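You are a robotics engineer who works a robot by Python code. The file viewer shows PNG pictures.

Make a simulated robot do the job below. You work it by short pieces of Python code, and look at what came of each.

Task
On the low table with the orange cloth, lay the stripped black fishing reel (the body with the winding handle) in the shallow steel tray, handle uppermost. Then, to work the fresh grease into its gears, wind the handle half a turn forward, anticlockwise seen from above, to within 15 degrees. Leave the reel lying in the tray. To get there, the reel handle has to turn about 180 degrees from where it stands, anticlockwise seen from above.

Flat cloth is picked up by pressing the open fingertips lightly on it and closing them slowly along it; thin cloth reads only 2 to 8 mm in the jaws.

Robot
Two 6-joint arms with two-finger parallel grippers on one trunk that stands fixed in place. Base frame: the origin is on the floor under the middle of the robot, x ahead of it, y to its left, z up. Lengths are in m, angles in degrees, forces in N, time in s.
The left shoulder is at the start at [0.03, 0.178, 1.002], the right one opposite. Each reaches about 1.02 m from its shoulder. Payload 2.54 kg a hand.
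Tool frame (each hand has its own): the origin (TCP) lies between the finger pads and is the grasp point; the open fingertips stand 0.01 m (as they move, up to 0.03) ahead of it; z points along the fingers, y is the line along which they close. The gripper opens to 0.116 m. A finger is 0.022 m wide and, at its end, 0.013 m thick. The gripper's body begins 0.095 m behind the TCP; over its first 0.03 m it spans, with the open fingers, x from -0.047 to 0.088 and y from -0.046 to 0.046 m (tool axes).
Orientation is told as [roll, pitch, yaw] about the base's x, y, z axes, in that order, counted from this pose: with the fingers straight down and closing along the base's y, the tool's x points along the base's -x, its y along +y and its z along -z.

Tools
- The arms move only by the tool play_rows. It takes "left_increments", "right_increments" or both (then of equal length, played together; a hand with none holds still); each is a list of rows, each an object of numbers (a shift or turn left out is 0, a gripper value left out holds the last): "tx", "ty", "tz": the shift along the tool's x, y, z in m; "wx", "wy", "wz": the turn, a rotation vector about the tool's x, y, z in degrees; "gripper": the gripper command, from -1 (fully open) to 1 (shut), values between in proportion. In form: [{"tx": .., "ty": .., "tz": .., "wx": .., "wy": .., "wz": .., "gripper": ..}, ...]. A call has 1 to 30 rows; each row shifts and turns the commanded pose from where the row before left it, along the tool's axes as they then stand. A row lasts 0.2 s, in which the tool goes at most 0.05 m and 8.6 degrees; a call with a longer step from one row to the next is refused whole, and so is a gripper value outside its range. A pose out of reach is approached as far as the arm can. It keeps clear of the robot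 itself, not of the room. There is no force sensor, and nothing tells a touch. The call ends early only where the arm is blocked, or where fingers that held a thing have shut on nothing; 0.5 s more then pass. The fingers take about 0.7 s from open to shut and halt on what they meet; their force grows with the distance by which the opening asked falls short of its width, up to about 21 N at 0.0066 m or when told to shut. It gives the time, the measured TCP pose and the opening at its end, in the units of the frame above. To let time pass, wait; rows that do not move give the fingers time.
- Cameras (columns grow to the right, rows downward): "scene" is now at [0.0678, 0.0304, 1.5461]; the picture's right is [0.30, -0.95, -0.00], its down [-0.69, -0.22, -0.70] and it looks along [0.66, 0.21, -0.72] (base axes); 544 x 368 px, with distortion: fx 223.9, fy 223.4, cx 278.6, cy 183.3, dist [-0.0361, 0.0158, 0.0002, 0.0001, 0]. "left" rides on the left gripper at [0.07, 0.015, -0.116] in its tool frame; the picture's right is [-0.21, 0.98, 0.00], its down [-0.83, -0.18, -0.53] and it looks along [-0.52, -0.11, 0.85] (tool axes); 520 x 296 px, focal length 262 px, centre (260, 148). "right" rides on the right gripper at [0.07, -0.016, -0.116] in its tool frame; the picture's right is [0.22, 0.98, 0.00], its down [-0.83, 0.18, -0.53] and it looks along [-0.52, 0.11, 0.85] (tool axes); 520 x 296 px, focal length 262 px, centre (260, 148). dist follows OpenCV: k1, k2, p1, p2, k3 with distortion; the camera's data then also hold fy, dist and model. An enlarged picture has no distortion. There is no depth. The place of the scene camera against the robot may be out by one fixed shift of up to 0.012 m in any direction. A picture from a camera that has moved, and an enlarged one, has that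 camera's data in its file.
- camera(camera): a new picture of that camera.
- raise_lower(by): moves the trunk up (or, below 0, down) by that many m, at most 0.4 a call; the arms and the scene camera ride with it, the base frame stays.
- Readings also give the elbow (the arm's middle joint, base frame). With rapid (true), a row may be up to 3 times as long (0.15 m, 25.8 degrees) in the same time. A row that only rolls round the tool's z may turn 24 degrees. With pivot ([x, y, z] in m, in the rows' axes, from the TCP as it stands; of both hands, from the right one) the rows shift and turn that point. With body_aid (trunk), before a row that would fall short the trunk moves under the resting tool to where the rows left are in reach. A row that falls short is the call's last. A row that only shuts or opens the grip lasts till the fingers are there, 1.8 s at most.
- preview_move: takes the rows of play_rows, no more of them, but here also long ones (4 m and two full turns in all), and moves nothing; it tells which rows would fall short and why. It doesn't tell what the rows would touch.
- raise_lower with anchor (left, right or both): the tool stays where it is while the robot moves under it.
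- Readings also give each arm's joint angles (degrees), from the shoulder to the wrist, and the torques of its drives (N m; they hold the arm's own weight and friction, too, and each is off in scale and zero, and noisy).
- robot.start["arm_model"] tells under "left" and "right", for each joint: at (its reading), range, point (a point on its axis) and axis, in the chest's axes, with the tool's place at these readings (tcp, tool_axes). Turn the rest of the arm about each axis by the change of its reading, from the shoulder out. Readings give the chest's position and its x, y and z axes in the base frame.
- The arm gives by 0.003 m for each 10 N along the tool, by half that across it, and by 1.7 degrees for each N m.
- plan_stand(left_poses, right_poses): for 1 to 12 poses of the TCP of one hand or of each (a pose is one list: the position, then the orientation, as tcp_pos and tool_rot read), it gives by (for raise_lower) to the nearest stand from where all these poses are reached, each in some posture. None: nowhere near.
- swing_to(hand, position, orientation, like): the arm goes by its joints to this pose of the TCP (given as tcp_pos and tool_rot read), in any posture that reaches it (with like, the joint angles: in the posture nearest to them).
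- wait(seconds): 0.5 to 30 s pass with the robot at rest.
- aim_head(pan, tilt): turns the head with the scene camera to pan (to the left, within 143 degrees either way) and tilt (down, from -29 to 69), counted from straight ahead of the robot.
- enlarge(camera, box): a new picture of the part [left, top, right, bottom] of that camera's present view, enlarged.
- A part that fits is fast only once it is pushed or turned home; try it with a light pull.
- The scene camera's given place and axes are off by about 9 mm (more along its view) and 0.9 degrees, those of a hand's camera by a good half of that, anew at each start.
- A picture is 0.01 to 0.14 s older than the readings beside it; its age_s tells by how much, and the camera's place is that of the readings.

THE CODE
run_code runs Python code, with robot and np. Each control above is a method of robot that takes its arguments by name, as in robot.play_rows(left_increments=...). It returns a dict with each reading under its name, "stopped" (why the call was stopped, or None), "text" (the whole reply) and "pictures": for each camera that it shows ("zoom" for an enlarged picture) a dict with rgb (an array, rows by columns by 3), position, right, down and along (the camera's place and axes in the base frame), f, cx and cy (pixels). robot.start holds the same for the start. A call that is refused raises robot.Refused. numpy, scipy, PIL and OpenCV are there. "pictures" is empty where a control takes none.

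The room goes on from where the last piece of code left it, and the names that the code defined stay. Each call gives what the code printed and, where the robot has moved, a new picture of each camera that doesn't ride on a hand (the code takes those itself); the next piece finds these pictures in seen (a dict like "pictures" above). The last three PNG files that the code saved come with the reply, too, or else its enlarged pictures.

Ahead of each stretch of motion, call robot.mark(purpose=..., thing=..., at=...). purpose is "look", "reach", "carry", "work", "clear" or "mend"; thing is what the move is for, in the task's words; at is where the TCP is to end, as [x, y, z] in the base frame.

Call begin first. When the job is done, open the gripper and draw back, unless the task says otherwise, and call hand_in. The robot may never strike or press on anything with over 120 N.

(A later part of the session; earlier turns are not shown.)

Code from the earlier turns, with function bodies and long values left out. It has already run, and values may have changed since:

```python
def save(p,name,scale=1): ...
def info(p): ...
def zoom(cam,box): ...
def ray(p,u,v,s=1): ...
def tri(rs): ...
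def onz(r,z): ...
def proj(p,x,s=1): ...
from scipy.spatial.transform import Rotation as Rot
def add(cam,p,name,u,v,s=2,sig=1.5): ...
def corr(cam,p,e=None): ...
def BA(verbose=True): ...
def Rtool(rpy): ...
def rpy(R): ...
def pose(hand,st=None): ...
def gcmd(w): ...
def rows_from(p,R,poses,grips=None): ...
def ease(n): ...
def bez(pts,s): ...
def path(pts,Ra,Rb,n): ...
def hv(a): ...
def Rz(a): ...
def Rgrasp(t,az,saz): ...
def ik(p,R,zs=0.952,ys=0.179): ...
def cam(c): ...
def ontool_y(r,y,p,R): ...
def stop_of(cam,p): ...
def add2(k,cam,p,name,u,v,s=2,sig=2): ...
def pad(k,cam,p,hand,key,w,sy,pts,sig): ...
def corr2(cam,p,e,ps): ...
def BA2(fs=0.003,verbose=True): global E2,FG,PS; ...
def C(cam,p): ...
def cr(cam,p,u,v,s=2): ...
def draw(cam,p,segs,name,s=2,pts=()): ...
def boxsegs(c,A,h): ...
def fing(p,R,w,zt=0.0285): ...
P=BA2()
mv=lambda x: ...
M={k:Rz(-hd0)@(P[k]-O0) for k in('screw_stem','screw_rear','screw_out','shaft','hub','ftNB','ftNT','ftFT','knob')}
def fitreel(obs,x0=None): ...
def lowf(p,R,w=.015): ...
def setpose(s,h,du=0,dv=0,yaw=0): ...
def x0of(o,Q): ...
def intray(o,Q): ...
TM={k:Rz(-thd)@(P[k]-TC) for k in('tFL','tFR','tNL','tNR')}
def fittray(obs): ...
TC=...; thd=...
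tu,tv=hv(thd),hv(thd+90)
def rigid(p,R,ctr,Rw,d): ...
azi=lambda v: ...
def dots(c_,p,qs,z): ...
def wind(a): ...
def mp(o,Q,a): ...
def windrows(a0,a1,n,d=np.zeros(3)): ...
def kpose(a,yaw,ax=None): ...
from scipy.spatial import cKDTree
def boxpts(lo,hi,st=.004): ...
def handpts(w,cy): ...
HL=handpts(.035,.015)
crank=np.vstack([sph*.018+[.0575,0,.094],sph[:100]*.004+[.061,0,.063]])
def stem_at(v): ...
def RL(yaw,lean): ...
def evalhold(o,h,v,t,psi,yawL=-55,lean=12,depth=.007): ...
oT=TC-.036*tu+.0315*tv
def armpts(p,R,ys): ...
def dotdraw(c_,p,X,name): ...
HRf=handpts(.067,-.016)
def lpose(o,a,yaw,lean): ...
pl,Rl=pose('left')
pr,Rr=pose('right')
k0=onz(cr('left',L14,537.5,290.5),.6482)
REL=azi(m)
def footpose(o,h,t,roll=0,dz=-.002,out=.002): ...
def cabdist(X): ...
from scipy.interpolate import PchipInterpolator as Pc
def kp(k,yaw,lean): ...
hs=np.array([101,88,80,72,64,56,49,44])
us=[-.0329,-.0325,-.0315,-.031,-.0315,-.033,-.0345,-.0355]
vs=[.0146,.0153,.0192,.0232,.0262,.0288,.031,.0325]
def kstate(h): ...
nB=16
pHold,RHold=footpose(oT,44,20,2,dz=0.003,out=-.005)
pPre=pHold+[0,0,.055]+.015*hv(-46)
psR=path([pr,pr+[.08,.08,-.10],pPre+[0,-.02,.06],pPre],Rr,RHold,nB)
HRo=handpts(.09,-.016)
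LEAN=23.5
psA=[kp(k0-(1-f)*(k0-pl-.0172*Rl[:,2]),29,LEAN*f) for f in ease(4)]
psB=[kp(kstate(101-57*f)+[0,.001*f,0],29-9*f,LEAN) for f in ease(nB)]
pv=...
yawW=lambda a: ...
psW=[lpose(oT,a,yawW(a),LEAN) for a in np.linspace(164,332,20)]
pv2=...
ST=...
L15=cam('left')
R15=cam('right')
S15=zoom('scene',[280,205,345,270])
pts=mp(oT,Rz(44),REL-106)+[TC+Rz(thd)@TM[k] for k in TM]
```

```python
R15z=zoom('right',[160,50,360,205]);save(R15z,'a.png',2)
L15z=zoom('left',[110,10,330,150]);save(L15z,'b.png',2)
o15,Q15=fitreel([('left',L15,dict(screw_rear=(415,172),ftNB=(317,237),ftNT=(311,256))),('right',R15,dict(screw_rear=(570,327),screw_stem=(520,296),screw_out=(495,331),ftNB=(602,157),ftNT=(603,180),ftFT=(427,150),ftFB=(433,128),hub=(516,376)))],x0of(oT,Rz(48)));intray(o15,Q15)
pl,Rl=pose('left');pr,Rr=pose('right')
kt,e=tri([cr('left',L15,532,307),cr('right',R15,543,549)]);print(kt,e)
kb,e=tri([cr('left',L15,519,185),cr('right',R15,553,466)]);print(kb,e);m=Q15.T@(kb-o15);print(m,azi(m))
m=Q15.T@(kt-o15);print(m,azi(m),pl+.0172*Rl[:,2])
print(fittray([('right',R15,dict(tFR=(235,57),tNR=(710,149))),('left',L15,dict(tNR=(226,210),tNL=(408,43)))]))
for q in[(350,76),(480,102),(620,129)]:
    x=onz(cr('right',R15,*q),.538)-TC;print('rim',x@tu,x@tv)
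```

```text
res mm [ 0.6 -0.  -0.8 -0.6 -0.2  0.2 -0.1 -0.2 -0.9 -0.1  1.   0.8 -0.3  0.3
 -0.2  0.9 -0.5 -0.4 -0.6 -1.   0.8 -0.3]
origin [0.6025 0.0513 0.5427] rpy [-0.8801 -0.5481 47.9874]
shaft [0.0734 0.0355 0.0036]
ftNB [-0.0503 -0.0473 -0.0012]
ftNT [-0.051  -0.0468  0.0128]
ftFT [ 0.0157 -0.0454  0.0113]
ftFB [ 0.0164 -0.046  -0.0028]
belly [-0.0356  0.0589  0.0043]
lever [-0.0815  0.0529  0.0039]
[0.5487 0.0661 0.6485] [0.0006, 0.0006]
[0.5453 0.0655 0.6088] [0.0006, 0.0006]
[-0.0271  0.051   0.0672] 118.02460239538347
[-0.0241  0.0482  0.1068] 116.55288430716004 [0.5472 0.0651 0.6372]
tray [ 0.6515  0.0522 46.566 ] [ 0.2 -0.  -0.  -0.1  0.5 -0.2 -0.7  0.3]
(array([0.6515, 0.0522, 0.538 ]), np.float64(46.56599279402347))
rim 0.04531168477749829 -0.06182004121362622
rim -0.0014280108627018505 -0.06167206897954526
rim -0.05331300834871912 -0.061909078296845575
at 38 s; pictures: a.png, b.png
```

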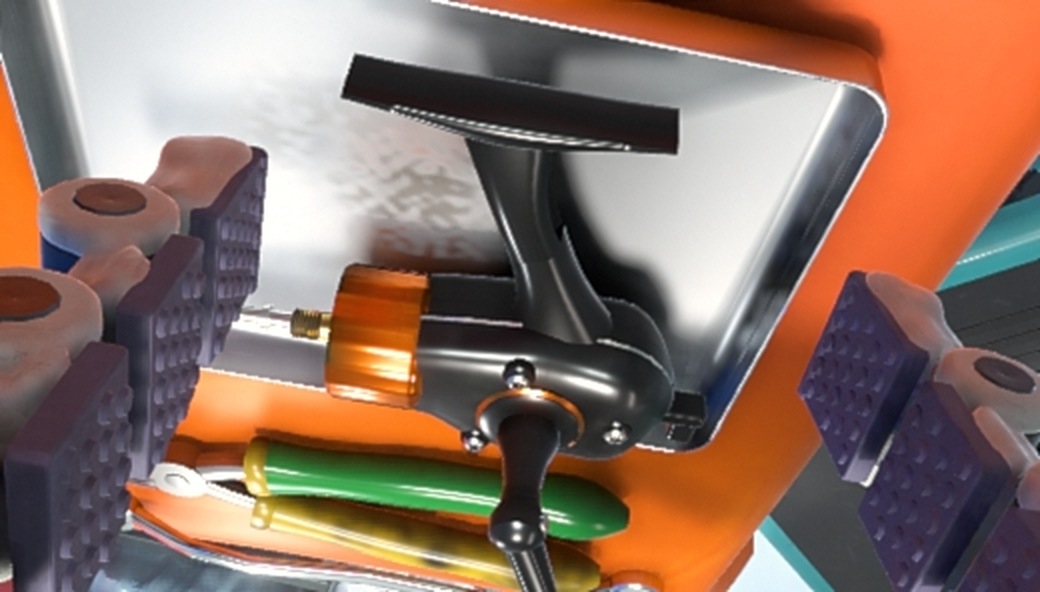

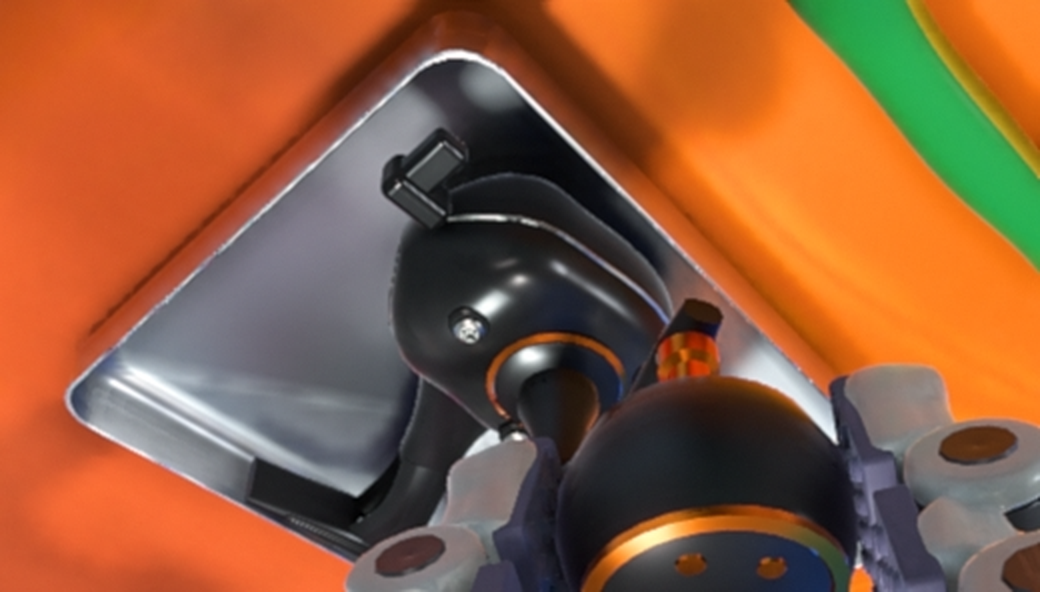

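```python
for q,y in[((852,272),1),((797,391),1),((267,150),-1),((262,240),-1)]: print(ontool_y(cr('right',R15z,*q),y*.043,pr,Rr))
FC=o15+Q15@np.mean([M[k] for k in('ftNB','ftNT','ftFB','ftFT')],0);print(FC)
def fpose(t,roll,h=47.5,out=0.001,zt=.0185):
    R=Rtool([0,0,h+90])@Rot.from_euler('yx',[-t,roll],degrees=True).as_matrix()
    return FC-zt*R[:,2]+out*R[:,0],R
kL=pl+.0172*Rl[:,2]
AX=o15+Q15@M['hub']+.001*hv(48);a15=azi(kL-AX)%360;r15=np.linalg.norm((kL-AX)[:2]);print(AX,a15,r15)
yawW=lambda a: np.interp(a,[a15,275],[20.2,-44])
def wpose(a):
    k=AX+r15*hv(a);k[2]=kL[2]-.0012*(np.cos(np.radians(a-48))-np.cos(np.radians(a15-48)));return kp(k,yawW(a),LEAN)
for t,roll in[(17,1),(18,2),(19,3),(20,3),(20,4),(21,5),(22,6)]:
    p,R=fpose(t,roll);trh=cKDTree(p+HRf@R.T);tra=cKDTree(armpts(p,R,-.178));dm=[]
    for a in np.linspace(240,336,13):
        q,B=wpose(a);X=q+HL[::2]@B.T
        dm.append([trh.query(o15+crank@Rz(a).T)[0].min(),trh.query(X)[0].min(),tra.query(X)[0].min(),tra.query(armpts(q,B,.178))[0].min()])
    print(t,roll,ik(p,R,ys=-.178),np.min(dm,0),robot.preview_move(right_increments=rows_from(pr,Rr,[(p,R)]))['text'][:100])
print(ik(pr,Rr,ys=-.178),[float(ik(*wpose(a))[2]) for a in np.arange(166,240,10)])
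```

```text
[0.0117 0.043  0.0141]
[-0.0095  0.043   0.0149]
[ 0.0044 -0.043   0.0334]
[-0.0121 -0.043   0.0359]
[0.6747 0.0081 0.543 ]
[0.6024 0.0522 0.5899] 166.90062496830245 0.05665920453043524
17 1 [ 10.5  83.4 127.   43.6] [0.0217 0.0201 0.0116 0.0514] every row is in reach
18 2 [ 10.   83.5 127.3  43.7] [0.0232 0.0224 0.0161 0.0556] every row is in reach
19 3 [  9.5  83.6 127.5  43.9] [0.0245 0.0248 0.0208 0.0598] every row is in reach
20 3 [  9.3  84.3 126.8  42.5] [0.0262 0.027  0.0235 0.0621] every row is in reach
20 4 [  9.1  83.7 127.7  43.9] [0.026  0.027  0.0255 0.0641] every row is in reach
21 5 [  8.6  83.9 127.9  44. ] [0.0276 0.029  0.0292 0.0681] every row is in reach
22 6 [  8.1  84.1 128.1  43.9] [0.0292 0.031  0.0329 0.0719] every row is in reach
[  7.9  76.5 123.5  47. ] [164.6, 165.2, 165.5, 165.4, 165.0, 164.2, 163.2, 161.8]
at 38 s; pictures: scene
```

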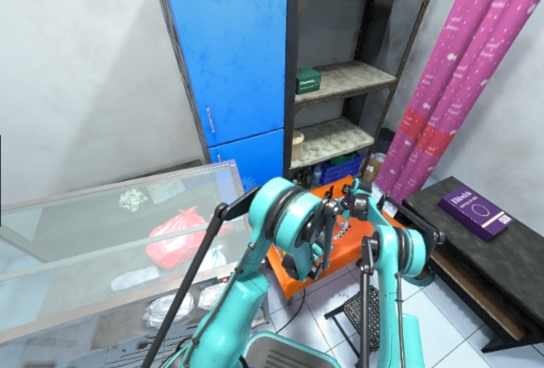

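```python
pHold,RHold=fpose(19,3)
robot.mark(purpose='reach',thing='stripped black fishing reel',at=list(map(float,pHold)))
rr=rows_from(pr,Rr,path([pr,pHold-.025*RHold[:,2],pHold],Rr,RHold,6),[None]*4+[gcmd(.078),None])
ST=robot.play_rows(right_increments=rr+[{},{'gripper':gcmd(.072)},{'gripper':gcmd(.067)},{'gripper':gcmd(.061)}]);print(ST['text'],pHold);ST16=ST
L16=cam('left');R16=cam('right')
pts=mp(o15,Q15,12)+[TC+Rz(thd)@TM[k] for k in TM]
draw('left',L16,[],'a.png',pts=pts);draw('right',R16,[],'b.png',pts=pts)
```

```text
time: 40.9
left_tcp_pos: [0.5408, 0.063, 0.6531]
left_tool_rot: [0.0, -23.4, 20.2]
left_gripper_width: 0.0358
left_joint angles: [-19.5, 46.6, 0.0, 164.9, -15.5, 71.9, 42.2]
left_joint torques: [0.38, -13.83, -0.57, -4.13, -0.42, -0.35, 0.04]
left_elbow: [0.2701, 0.0924, 1.1921]
right_tcp_pos: [0.6803, 0.0018, 0.5594]
right_tool_rot: [-3.3, -18.9, 138.7]
right_gripper_width: 0.0665
right_joint angles: [-9.5, 82.9, 0.0, 128.2, 17.0, 99.0, -127.3]
right_joint torques: [-3.11, -31.59, 1.57, -12.22, 0.59, 0.24, 0.16]
right_elbow: [0.3742, -0.1197, 0.995]
right joints allow a turn about the tool's z of: [300.0, -40.0]
trunk travel left (down, up): [0.0, 0.54]
chest position: [0.0038, -0.0001, 0.9526]
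chest axes: [[1.0, 0.0, -0.0036], [0.0, 1.0, 0.0001], [0.0036, -0.0001, 1.0]]
head pan, tilt: [17.6, 45.8] [0.6792 0.0027 0.5602]
at 41 s; pictures: scene, a.png, b.png
```

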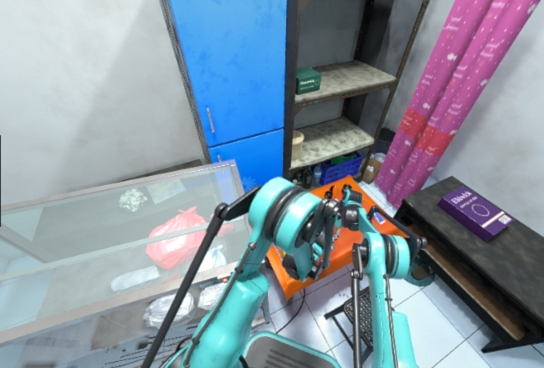

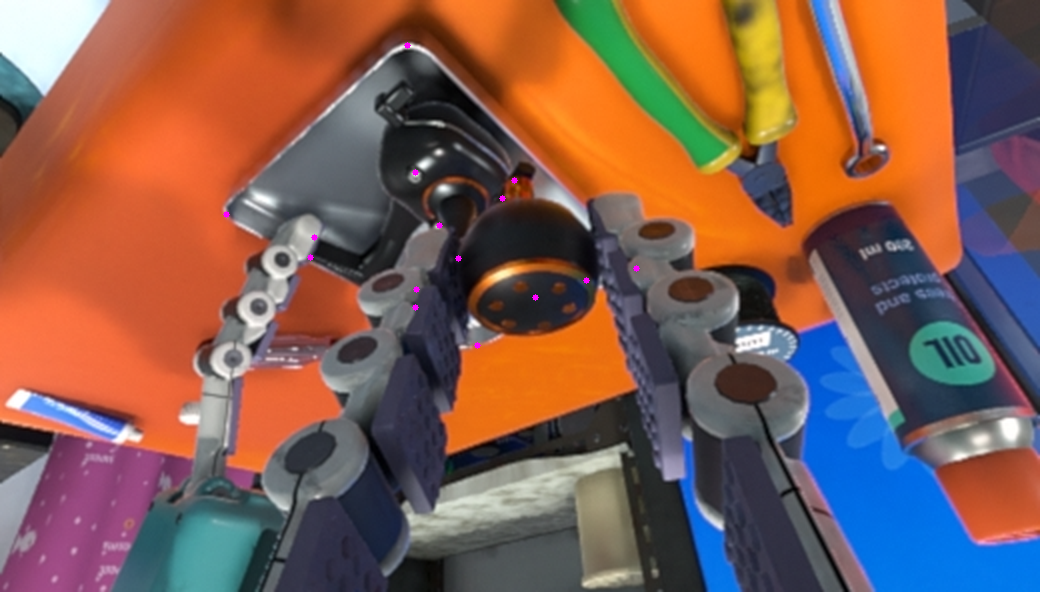

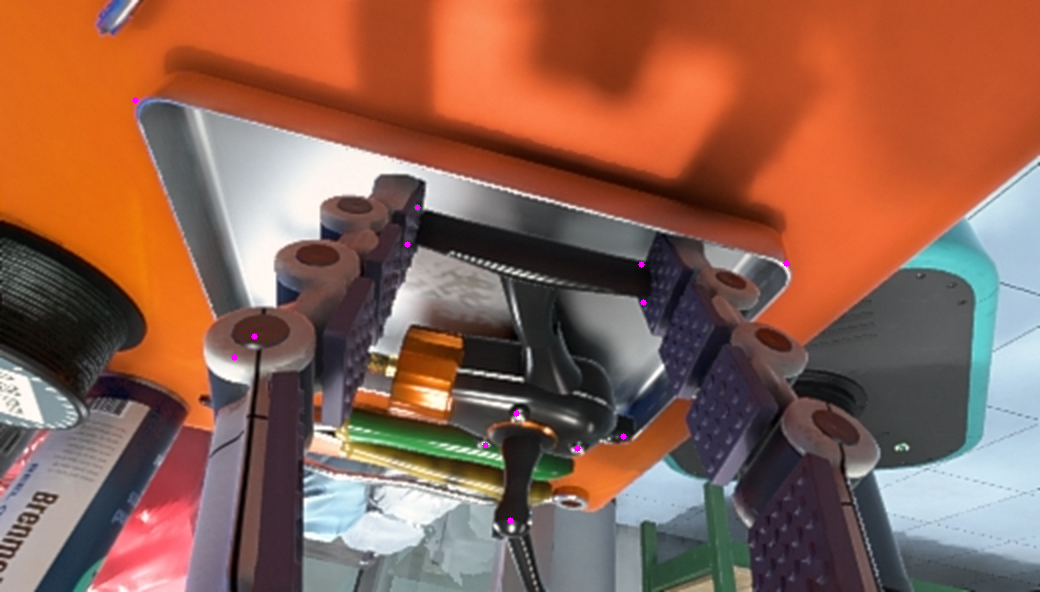

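```python
pl,Rl=pose('left')
aE=335.0
psW=[wpose(a15+(250-a15)*f) for f in ease(12)]
pv=robot.preview_move(left_increments=rows_from(pl,Rl,psW+[wpose(a) for a in np.linspace(255,aE+5,12)]))['text'];print(pv);assert 'every row' in pv
robot.mark(purpose='work',thing='reel handle',at=list(map(float,wpose(aE)[0])))
ST=robot.play_rows(left_increments=rows_from(*wpose(a15),psW));print(ST['text'],psW[-1][0]);ST17=ST
L17=cam('left');R17=cam('right')
pts=mp(o15,Q15,11+250-a15)+[TC+Rz(thd)@TM[k] for k in TM]
draw('left',L17,[],'a.png',pts=pts);draw('right',R17,[],'b.png',pts=pts)
save(zoom('scene',[275,185,385,285]),'c.png',2)
```

```text
every row is in reach
time: 43.8
left_tcp_pos: [0.5783, 0.0028, 0.6537]
left_tool_rot: [-0.5, -23.6, -29.1]
left_gripper_width: 0.0358
left_joint angles: [-15.3, 48.4, 0.0, 159.8, 6.3, 67.1, -15.1]
left_joint torques: [2.2, -14.77, -0.57, -5.31, -0.39, -1.09, -0.07]
left_elbow: [0.2869, 0.1061, 1.1862]
right_tcp_pos: [0.6799, 0.0022, 0.559]
right_tool_rot: [-2.9, -19.4, 138.3]
right_gripper_width: 0.0665
right_joint angles: [-9.6, 83.2, 0.0, 127.9, 17.0, 99.4, -126.9]
right_joint torques: [-1.05, -33.23, 2.07, -12.47, 0.03, 0.18, -0.02]
right_elbow: [0.3782, -0.1207, 0.9964]
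left joints allow a turn about the tool's z of: [150.0, -180.0]
trunk travel left (down, up): [0.0, 0.54]
chest position: [0.0041, 0.0, 0.9526]
chest axes: [[1.0, 0.0, -0.0039], [0.0, 1.0, 0.0], [0.0039, 0.0, 1.0]]
head pan, tilt: [17.6, 45.8] [0.577  0.0023 0.6535]
at 44 s; pictures: scene, a.png, b.png, c.png
```

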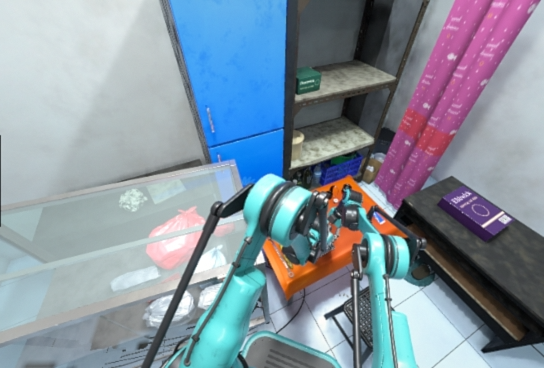

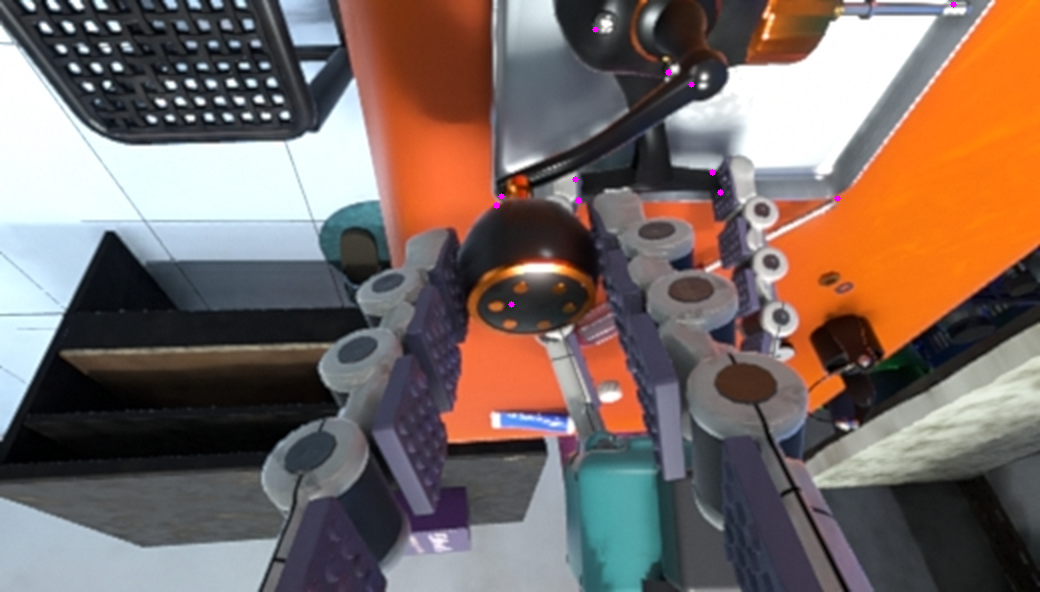

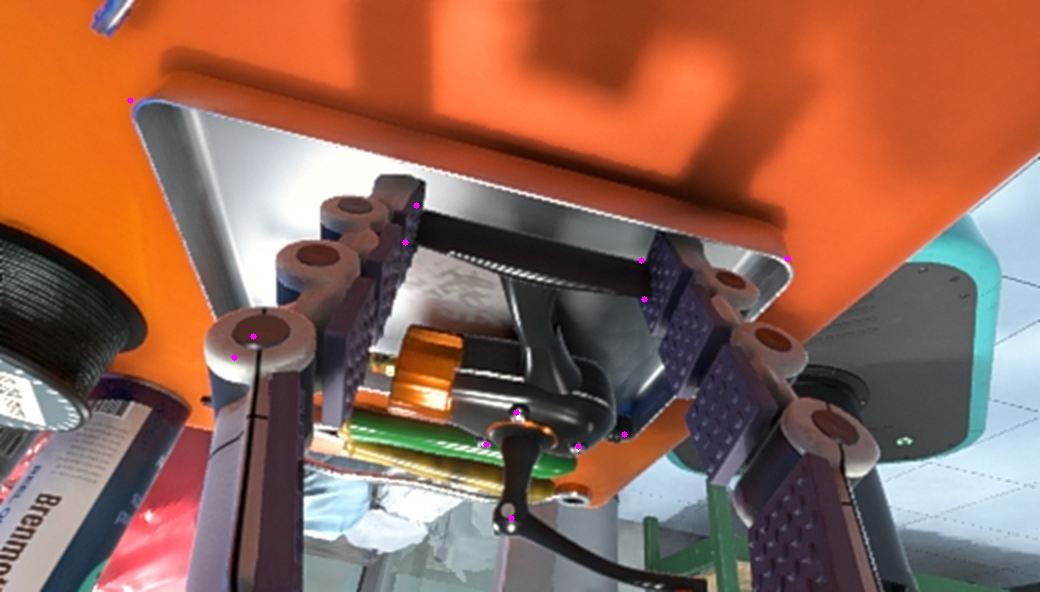

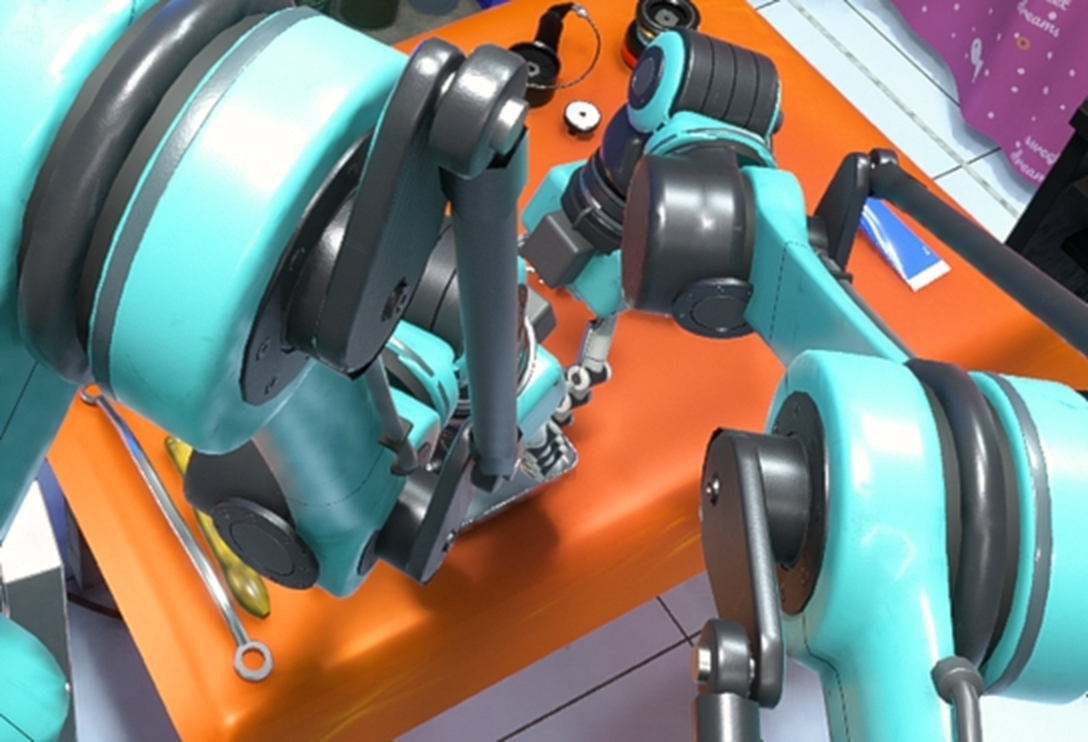

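```python
psW=[wpose(250+(aE-250)*f) for f in ease(12)]
robot.mark(purpose='work',thing='reel handle',at=list(map(float,wpose(aE)[0])))
ST=robot.play_rows(left_increments=rows_from(*wpose(250),psW));print(ST['text'],psW[-1][0]);ST18=ST
L18=cam('left');R18=cam('right')
pts=mp(o15,Q15,180)+[TC+Rz(thd)@TM[k] for k in TM]
draw('left',L18,[],'a.png',pts=pts);draw('right',R18,[],'b.png',pts=pts)
save(zoom('scene',[275,185,385,285]),'c.png',2)
```

```text
time: 46.8
left_tcp_pos: [0.6485, 0.0336, 0.6523]
left_tool_rot: [0.0, -23.7, -44.0]
left_gripper_width: 0.0358
left_joint angles: [-8.0, 53.7, 0.0, 149.6, 14.5, 70.8, -38.4]
left_joint torques: [1.74, -16.35, -0.85, -5.86, -0.14, 0.09, -0.08]
left_elbow: [0.3145, 0.1419, 1.1612]
right_tcp_pos: [0.6794, 0.0015, 0.5594]
right_tool_rot: [-3.4, -19.3, 138.8]
right_gripper_width: 0.0665
right_joint angles: [-9.5, 83.0, 0.0, 128.2, 17.2, 99.3, -127.3]
right_joint torques: [-1.27, -32.35, 1.22, -12.72, 0.0, -0.15, 0.14]
right_elbow: [0.3771, -0.1205, 0.9953]
left joints allow a turn about the tool's z of: [130.0, -210.0]
trunk travel left (down, up): [0.0, 0.54]
chest position: [0.0041, 0.0001, 0.9526]
chest axes: [[1.0, 0.0, -0.0039], [0.0, 1.0, -0.0001], [0.0039, 0.0001, 1.0]]
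head pan, tilt: [17.6, 45.8] [0.6488 0.0331 0.6521]
at 47 s; pictures: scene, a.png, b.png, c.png
```

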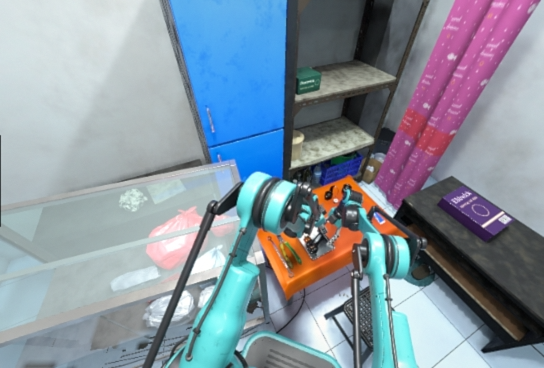

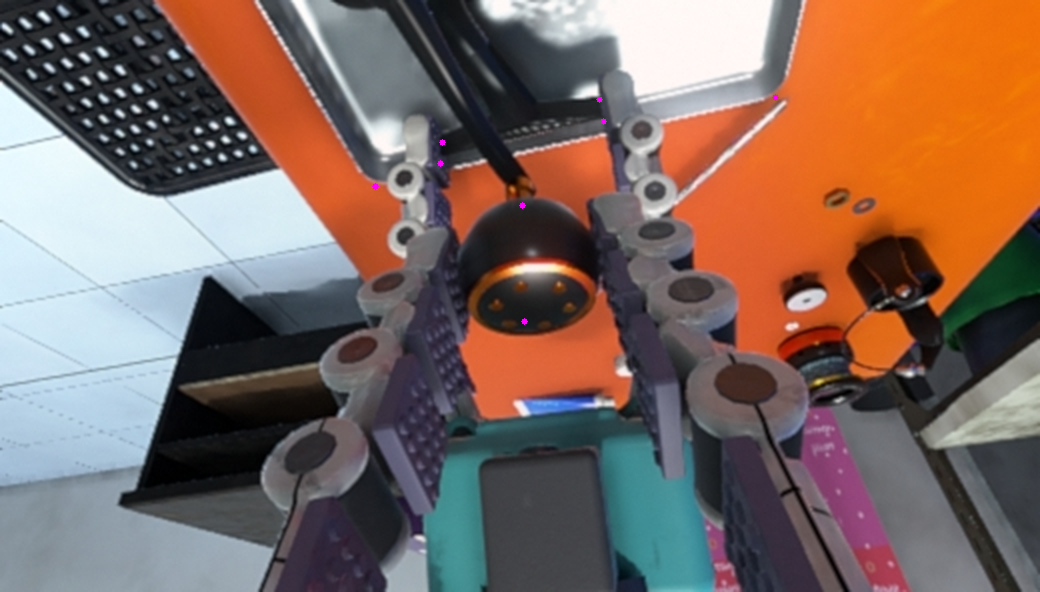

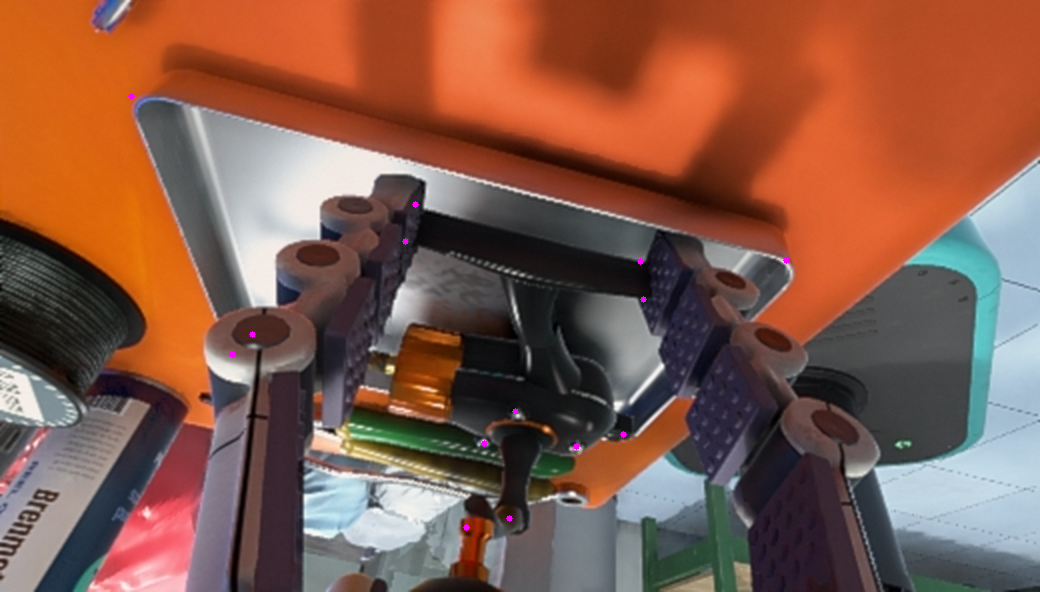

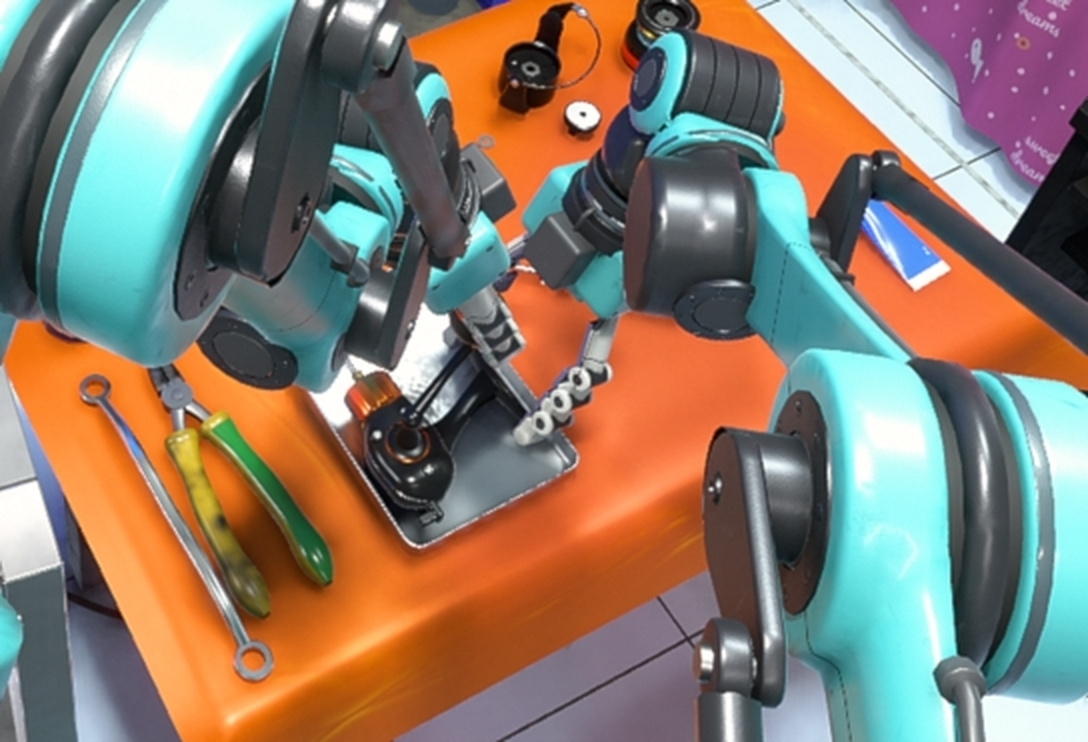

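```python
kb,e=tri([cr('left',L18,519,187),cr('right',R18,478,524)]);m=Q15.T@(kb-o15);turn=(azi(m)-azi(M['kbase']))%360;print(m,e,turn);assert abs(turn-180)<6
pl,Rl=pose('left');pr,Rr=pose('right')
eL=np.array([.625,.085,.785]);eR=np.array([.69,-.105,.72])
psL=[(pl,Rl)]*3+path([pl,pl-.08*Rl[:,2],eL],Rl,Rl,9)+[(eL,Rl)]*3
psR=[(pr,Rr)]*7+path([pr,pr-.07*Rr[:,2],eR],Rr,Rr,8)
gL=[gcmd(.038),gcmd(.05),gcmd(.06)]+[None]*3+[-1]*9
gR=[None]*3+[gcmd(.066),gcmd(.071),gcmd(.08),gcmd(.088)]+[None]*3+[-1]*5
rl=rows_from(pl,Rl,psL,gL);rr=rows_from(pr,Rr,psR,gR)
pv=robot.preview_move(left_increments=rl,right_increments=rr)['text'];print(pv);assert 'every row' in pv
robot.mark(purpose='clear',thing='stripped black fishing reel',at=list(map(float,eL)))
ST=robot.play_rows(left_increments=rl,right_increments=rr);print(ST['text'])
L19=cam('left');R19=cam('right');S19=zoom('scene',[280,205,345,270])
pts=mp(o15,Q15,180)+[TC+Rz(thd)@TM[k] for k in TM]
draw('left',L19,[],'a.png',pts=pts);draw('right',R19,[],'b.png',pts=pts);draw('scene',S19,[],'c.png',pts=pts)
```

```text
[ 0.0168 -0.0521  0.0641] [0.0018, 0.0018] 179.91939058299732
every row is in reach
time: 51.3
left_tcp_pos: [0.6278, 0.0867, 0.7845]
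left_tool_rot: [0.0, -23.6, -43.9]
left_gripper_width: 0.1156
left_joint angles: [-2.6, 33.5, 0.0, 135.7, 16.0, 72.3, -43.8]
left_joint torques: [0.63, -14.91, -0.74, -7.74, 0.41, -0.67, 0.01]
left_elbow: [0.2249, 0.1684, 1.2455]
right_tcp_pos: [0.6915, -0.1028, 0.7194]
right_tool_rot: [-3.3, -19.1, 138.9]
right_gripper_width: 0.1159
right_joint angles: [-0.9, 64.8, 0.0, 117.2, 15.5, 101.5, -135.8]
right_joint torques: [-2.24, -31.76, 1.84, -13.8, 0.33, -0.1, 0.18]
right_elbow: [0.35, -0.1696, 1.1049]
left joints allow a turn about the tool's z of: [120.0, -210.0]
right joints allow a turn about the tool's z of: [300.0, -30.0]
trunk travel left (down, up): [0.0, 0.54]
chest position: [0.0041, 0.0, 0.9526]
chest axes: [[1.0, 0.0, -0.0038], [0.0, 1.0, 0.0], [0.0038, 0.0, 1.0]]
head pan, tilt: [17.6, 45.8]
at 51 s; pictures: scene, a.png, b.png, c.png
```

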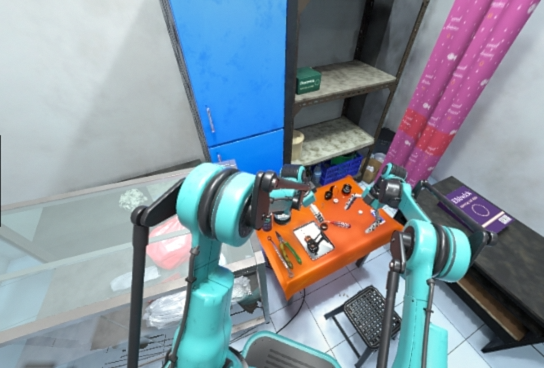

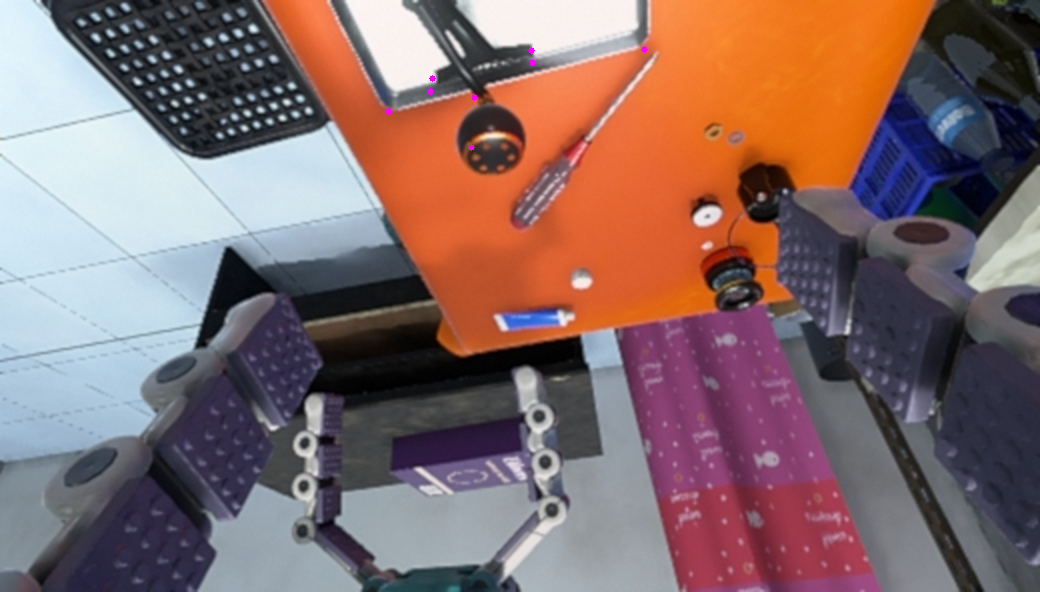

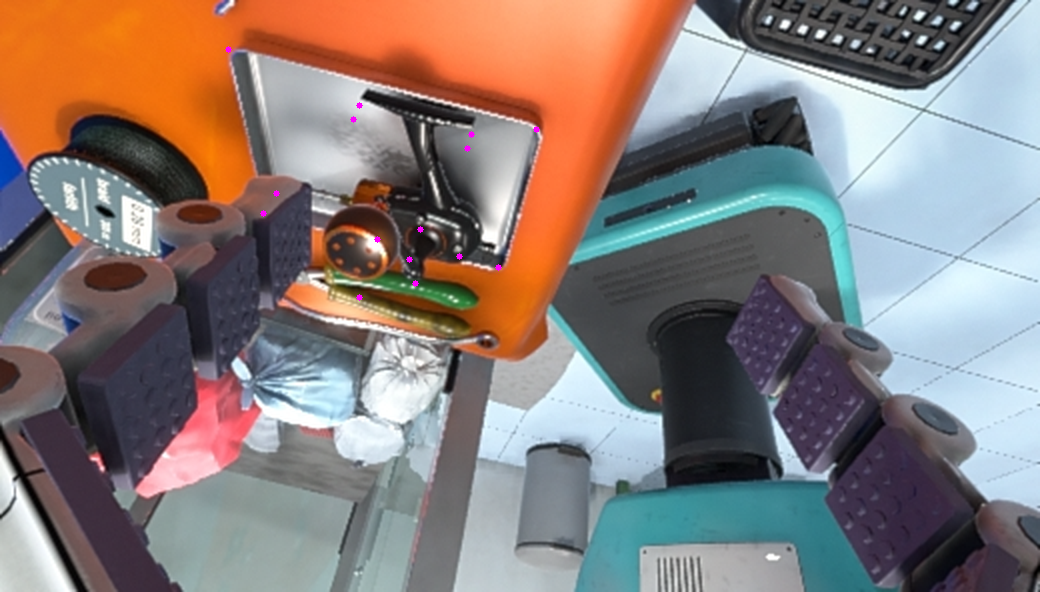

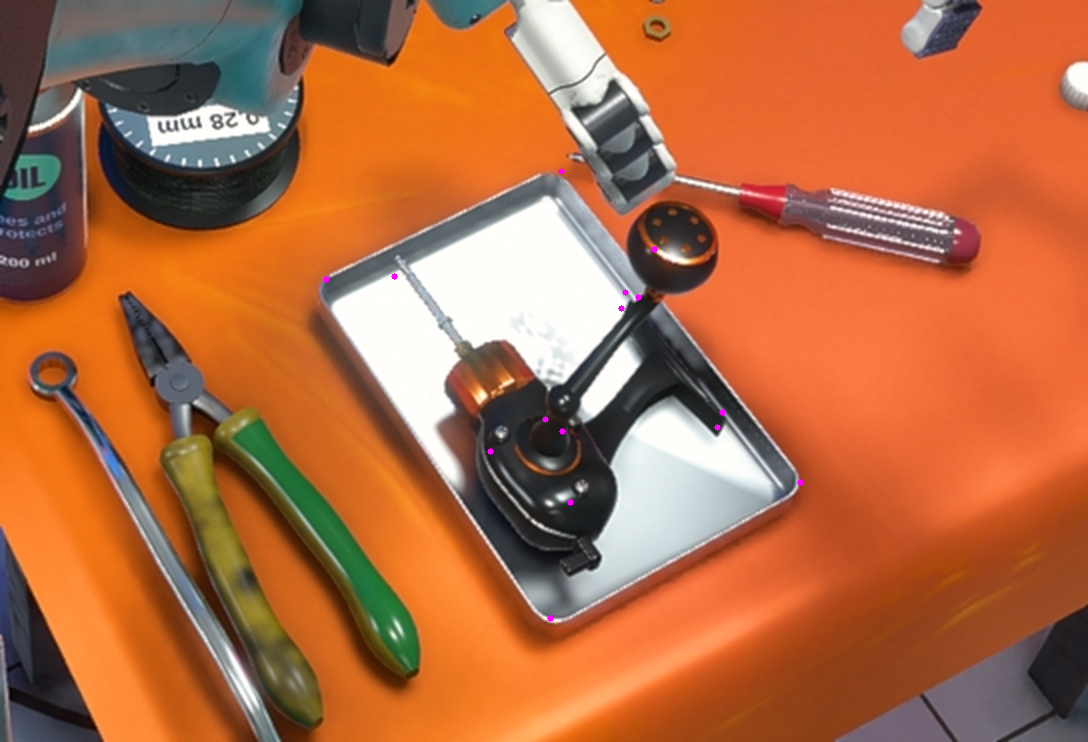

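```python
# remove the scene picture's small shift by a fixed feature (pliers' pivot)
sh=proj(C('scene',S19),P['pivot'],2)-[180,382];print(sh, proj(C('scene',S19),P['nut'],2)-[657,27])
sc={k:tuple(np.array(q)+sh) for k,q in dict(screw_rear=(582,487),screw_out=(500,434),hub=(563,400),shaft=(399,258),ftNB=(717,436)).items()}
o19,Q19=fitreel([('scene',S19,sc),('left',L19,dict(ftNB=(435,73),ftFB=(532,45))),('right',R19,dict(ftFB=(367,90),ftFT=(361,100),ftNB=(476,117),ftNT=(473,128),hub=(414,270),screw_rear=(460,252)))],x0of(o15,Q15));intray(o19,Q19)
kt,e=tri([cr('left',L19,492,156),cr('right',R19,352,252),cr('scene',S19,*(np.array([682,231])+sh))]);m=Q19.T@(kt-o19)
print(kt,e,m,'turn',(azi(m)-azi(M['knob']))%360,'tilt',np.degrees(np.arccos(Q19[2,2])))
save(zoom('right',[105,15,285,150]),'a.png',2);save(zoom('scene',[245,170,415,305]),'b.png',2)
```

```text
[-1.0358  1.5066] [-0.5912 -0.1491]
res mm [-0.2  0.8  1.3 -0.2  1.9  0.5  3.   2.4 -0.   0.3 -0.7 -1.4 -0.4  0.
 -1.5 -0.4 -1.5 -0.2 -1.2  1.4 -0.9  1.4 -0.2  0.7 -2.1 -1.7]
origin [0.6071 0.0499 0.5435] rpy [ 7.8553 -0.9987 46.6705]
shaft [0.0755 0.029  0.0049]
ftNB [-0.0499 -0.0495 -0.013 ]
ftNT [-0.0507 -0.0511  0.0009]
ftFT [ 0.016  -0.0509 -0.0001]
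ftFB [ 0.0168 -0.0494 -0.0141]
belly [-0.0331  0.0543  0.0086]
lever [-0.0791  0.0494  0.0071]
[0.6709 0.018  0.6384] [0.0008, 0.0003, 0.0008] [ 0.0222 -0.0547  0.103 ] turn 186.21854179770224 tilt 7.918136848063582
at 51 s; pictures: a.png, b.png
```

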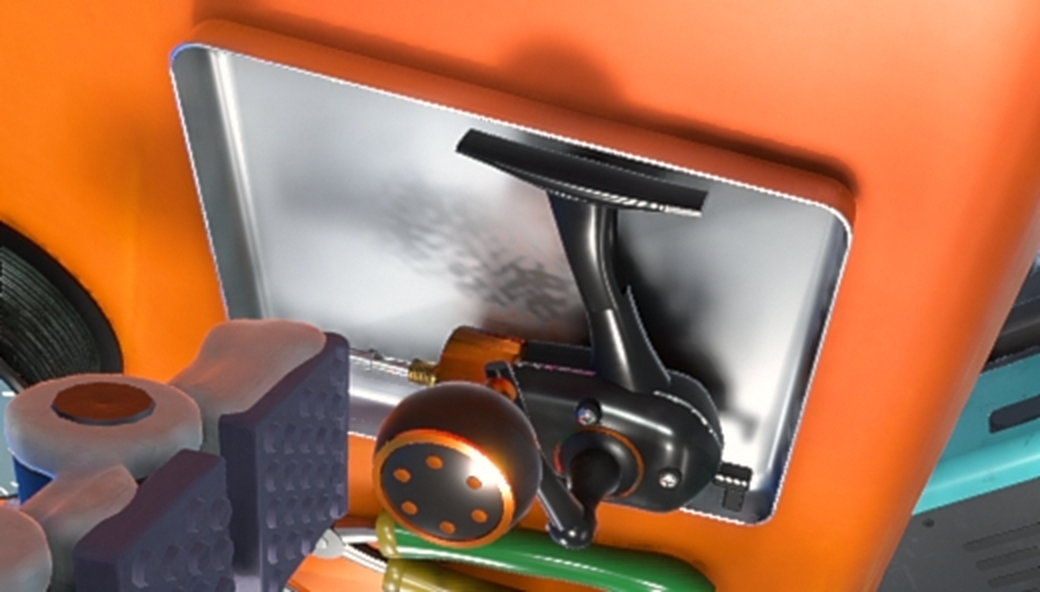

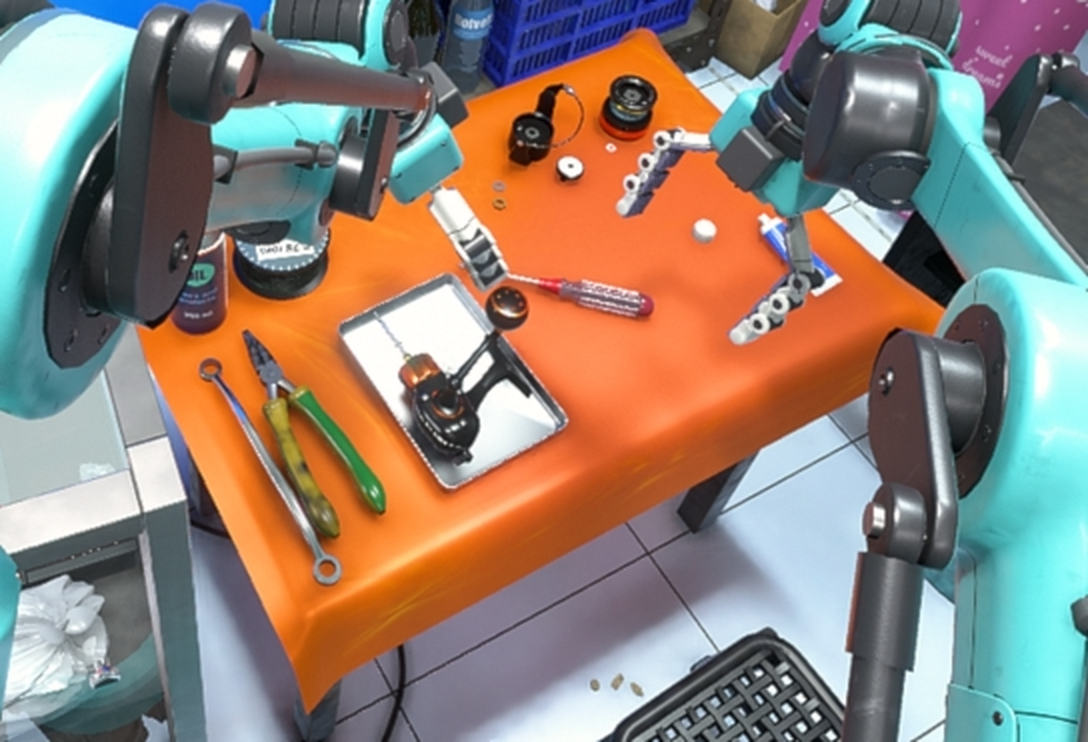

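Request:
hand_in()

```text
Handed in.
```

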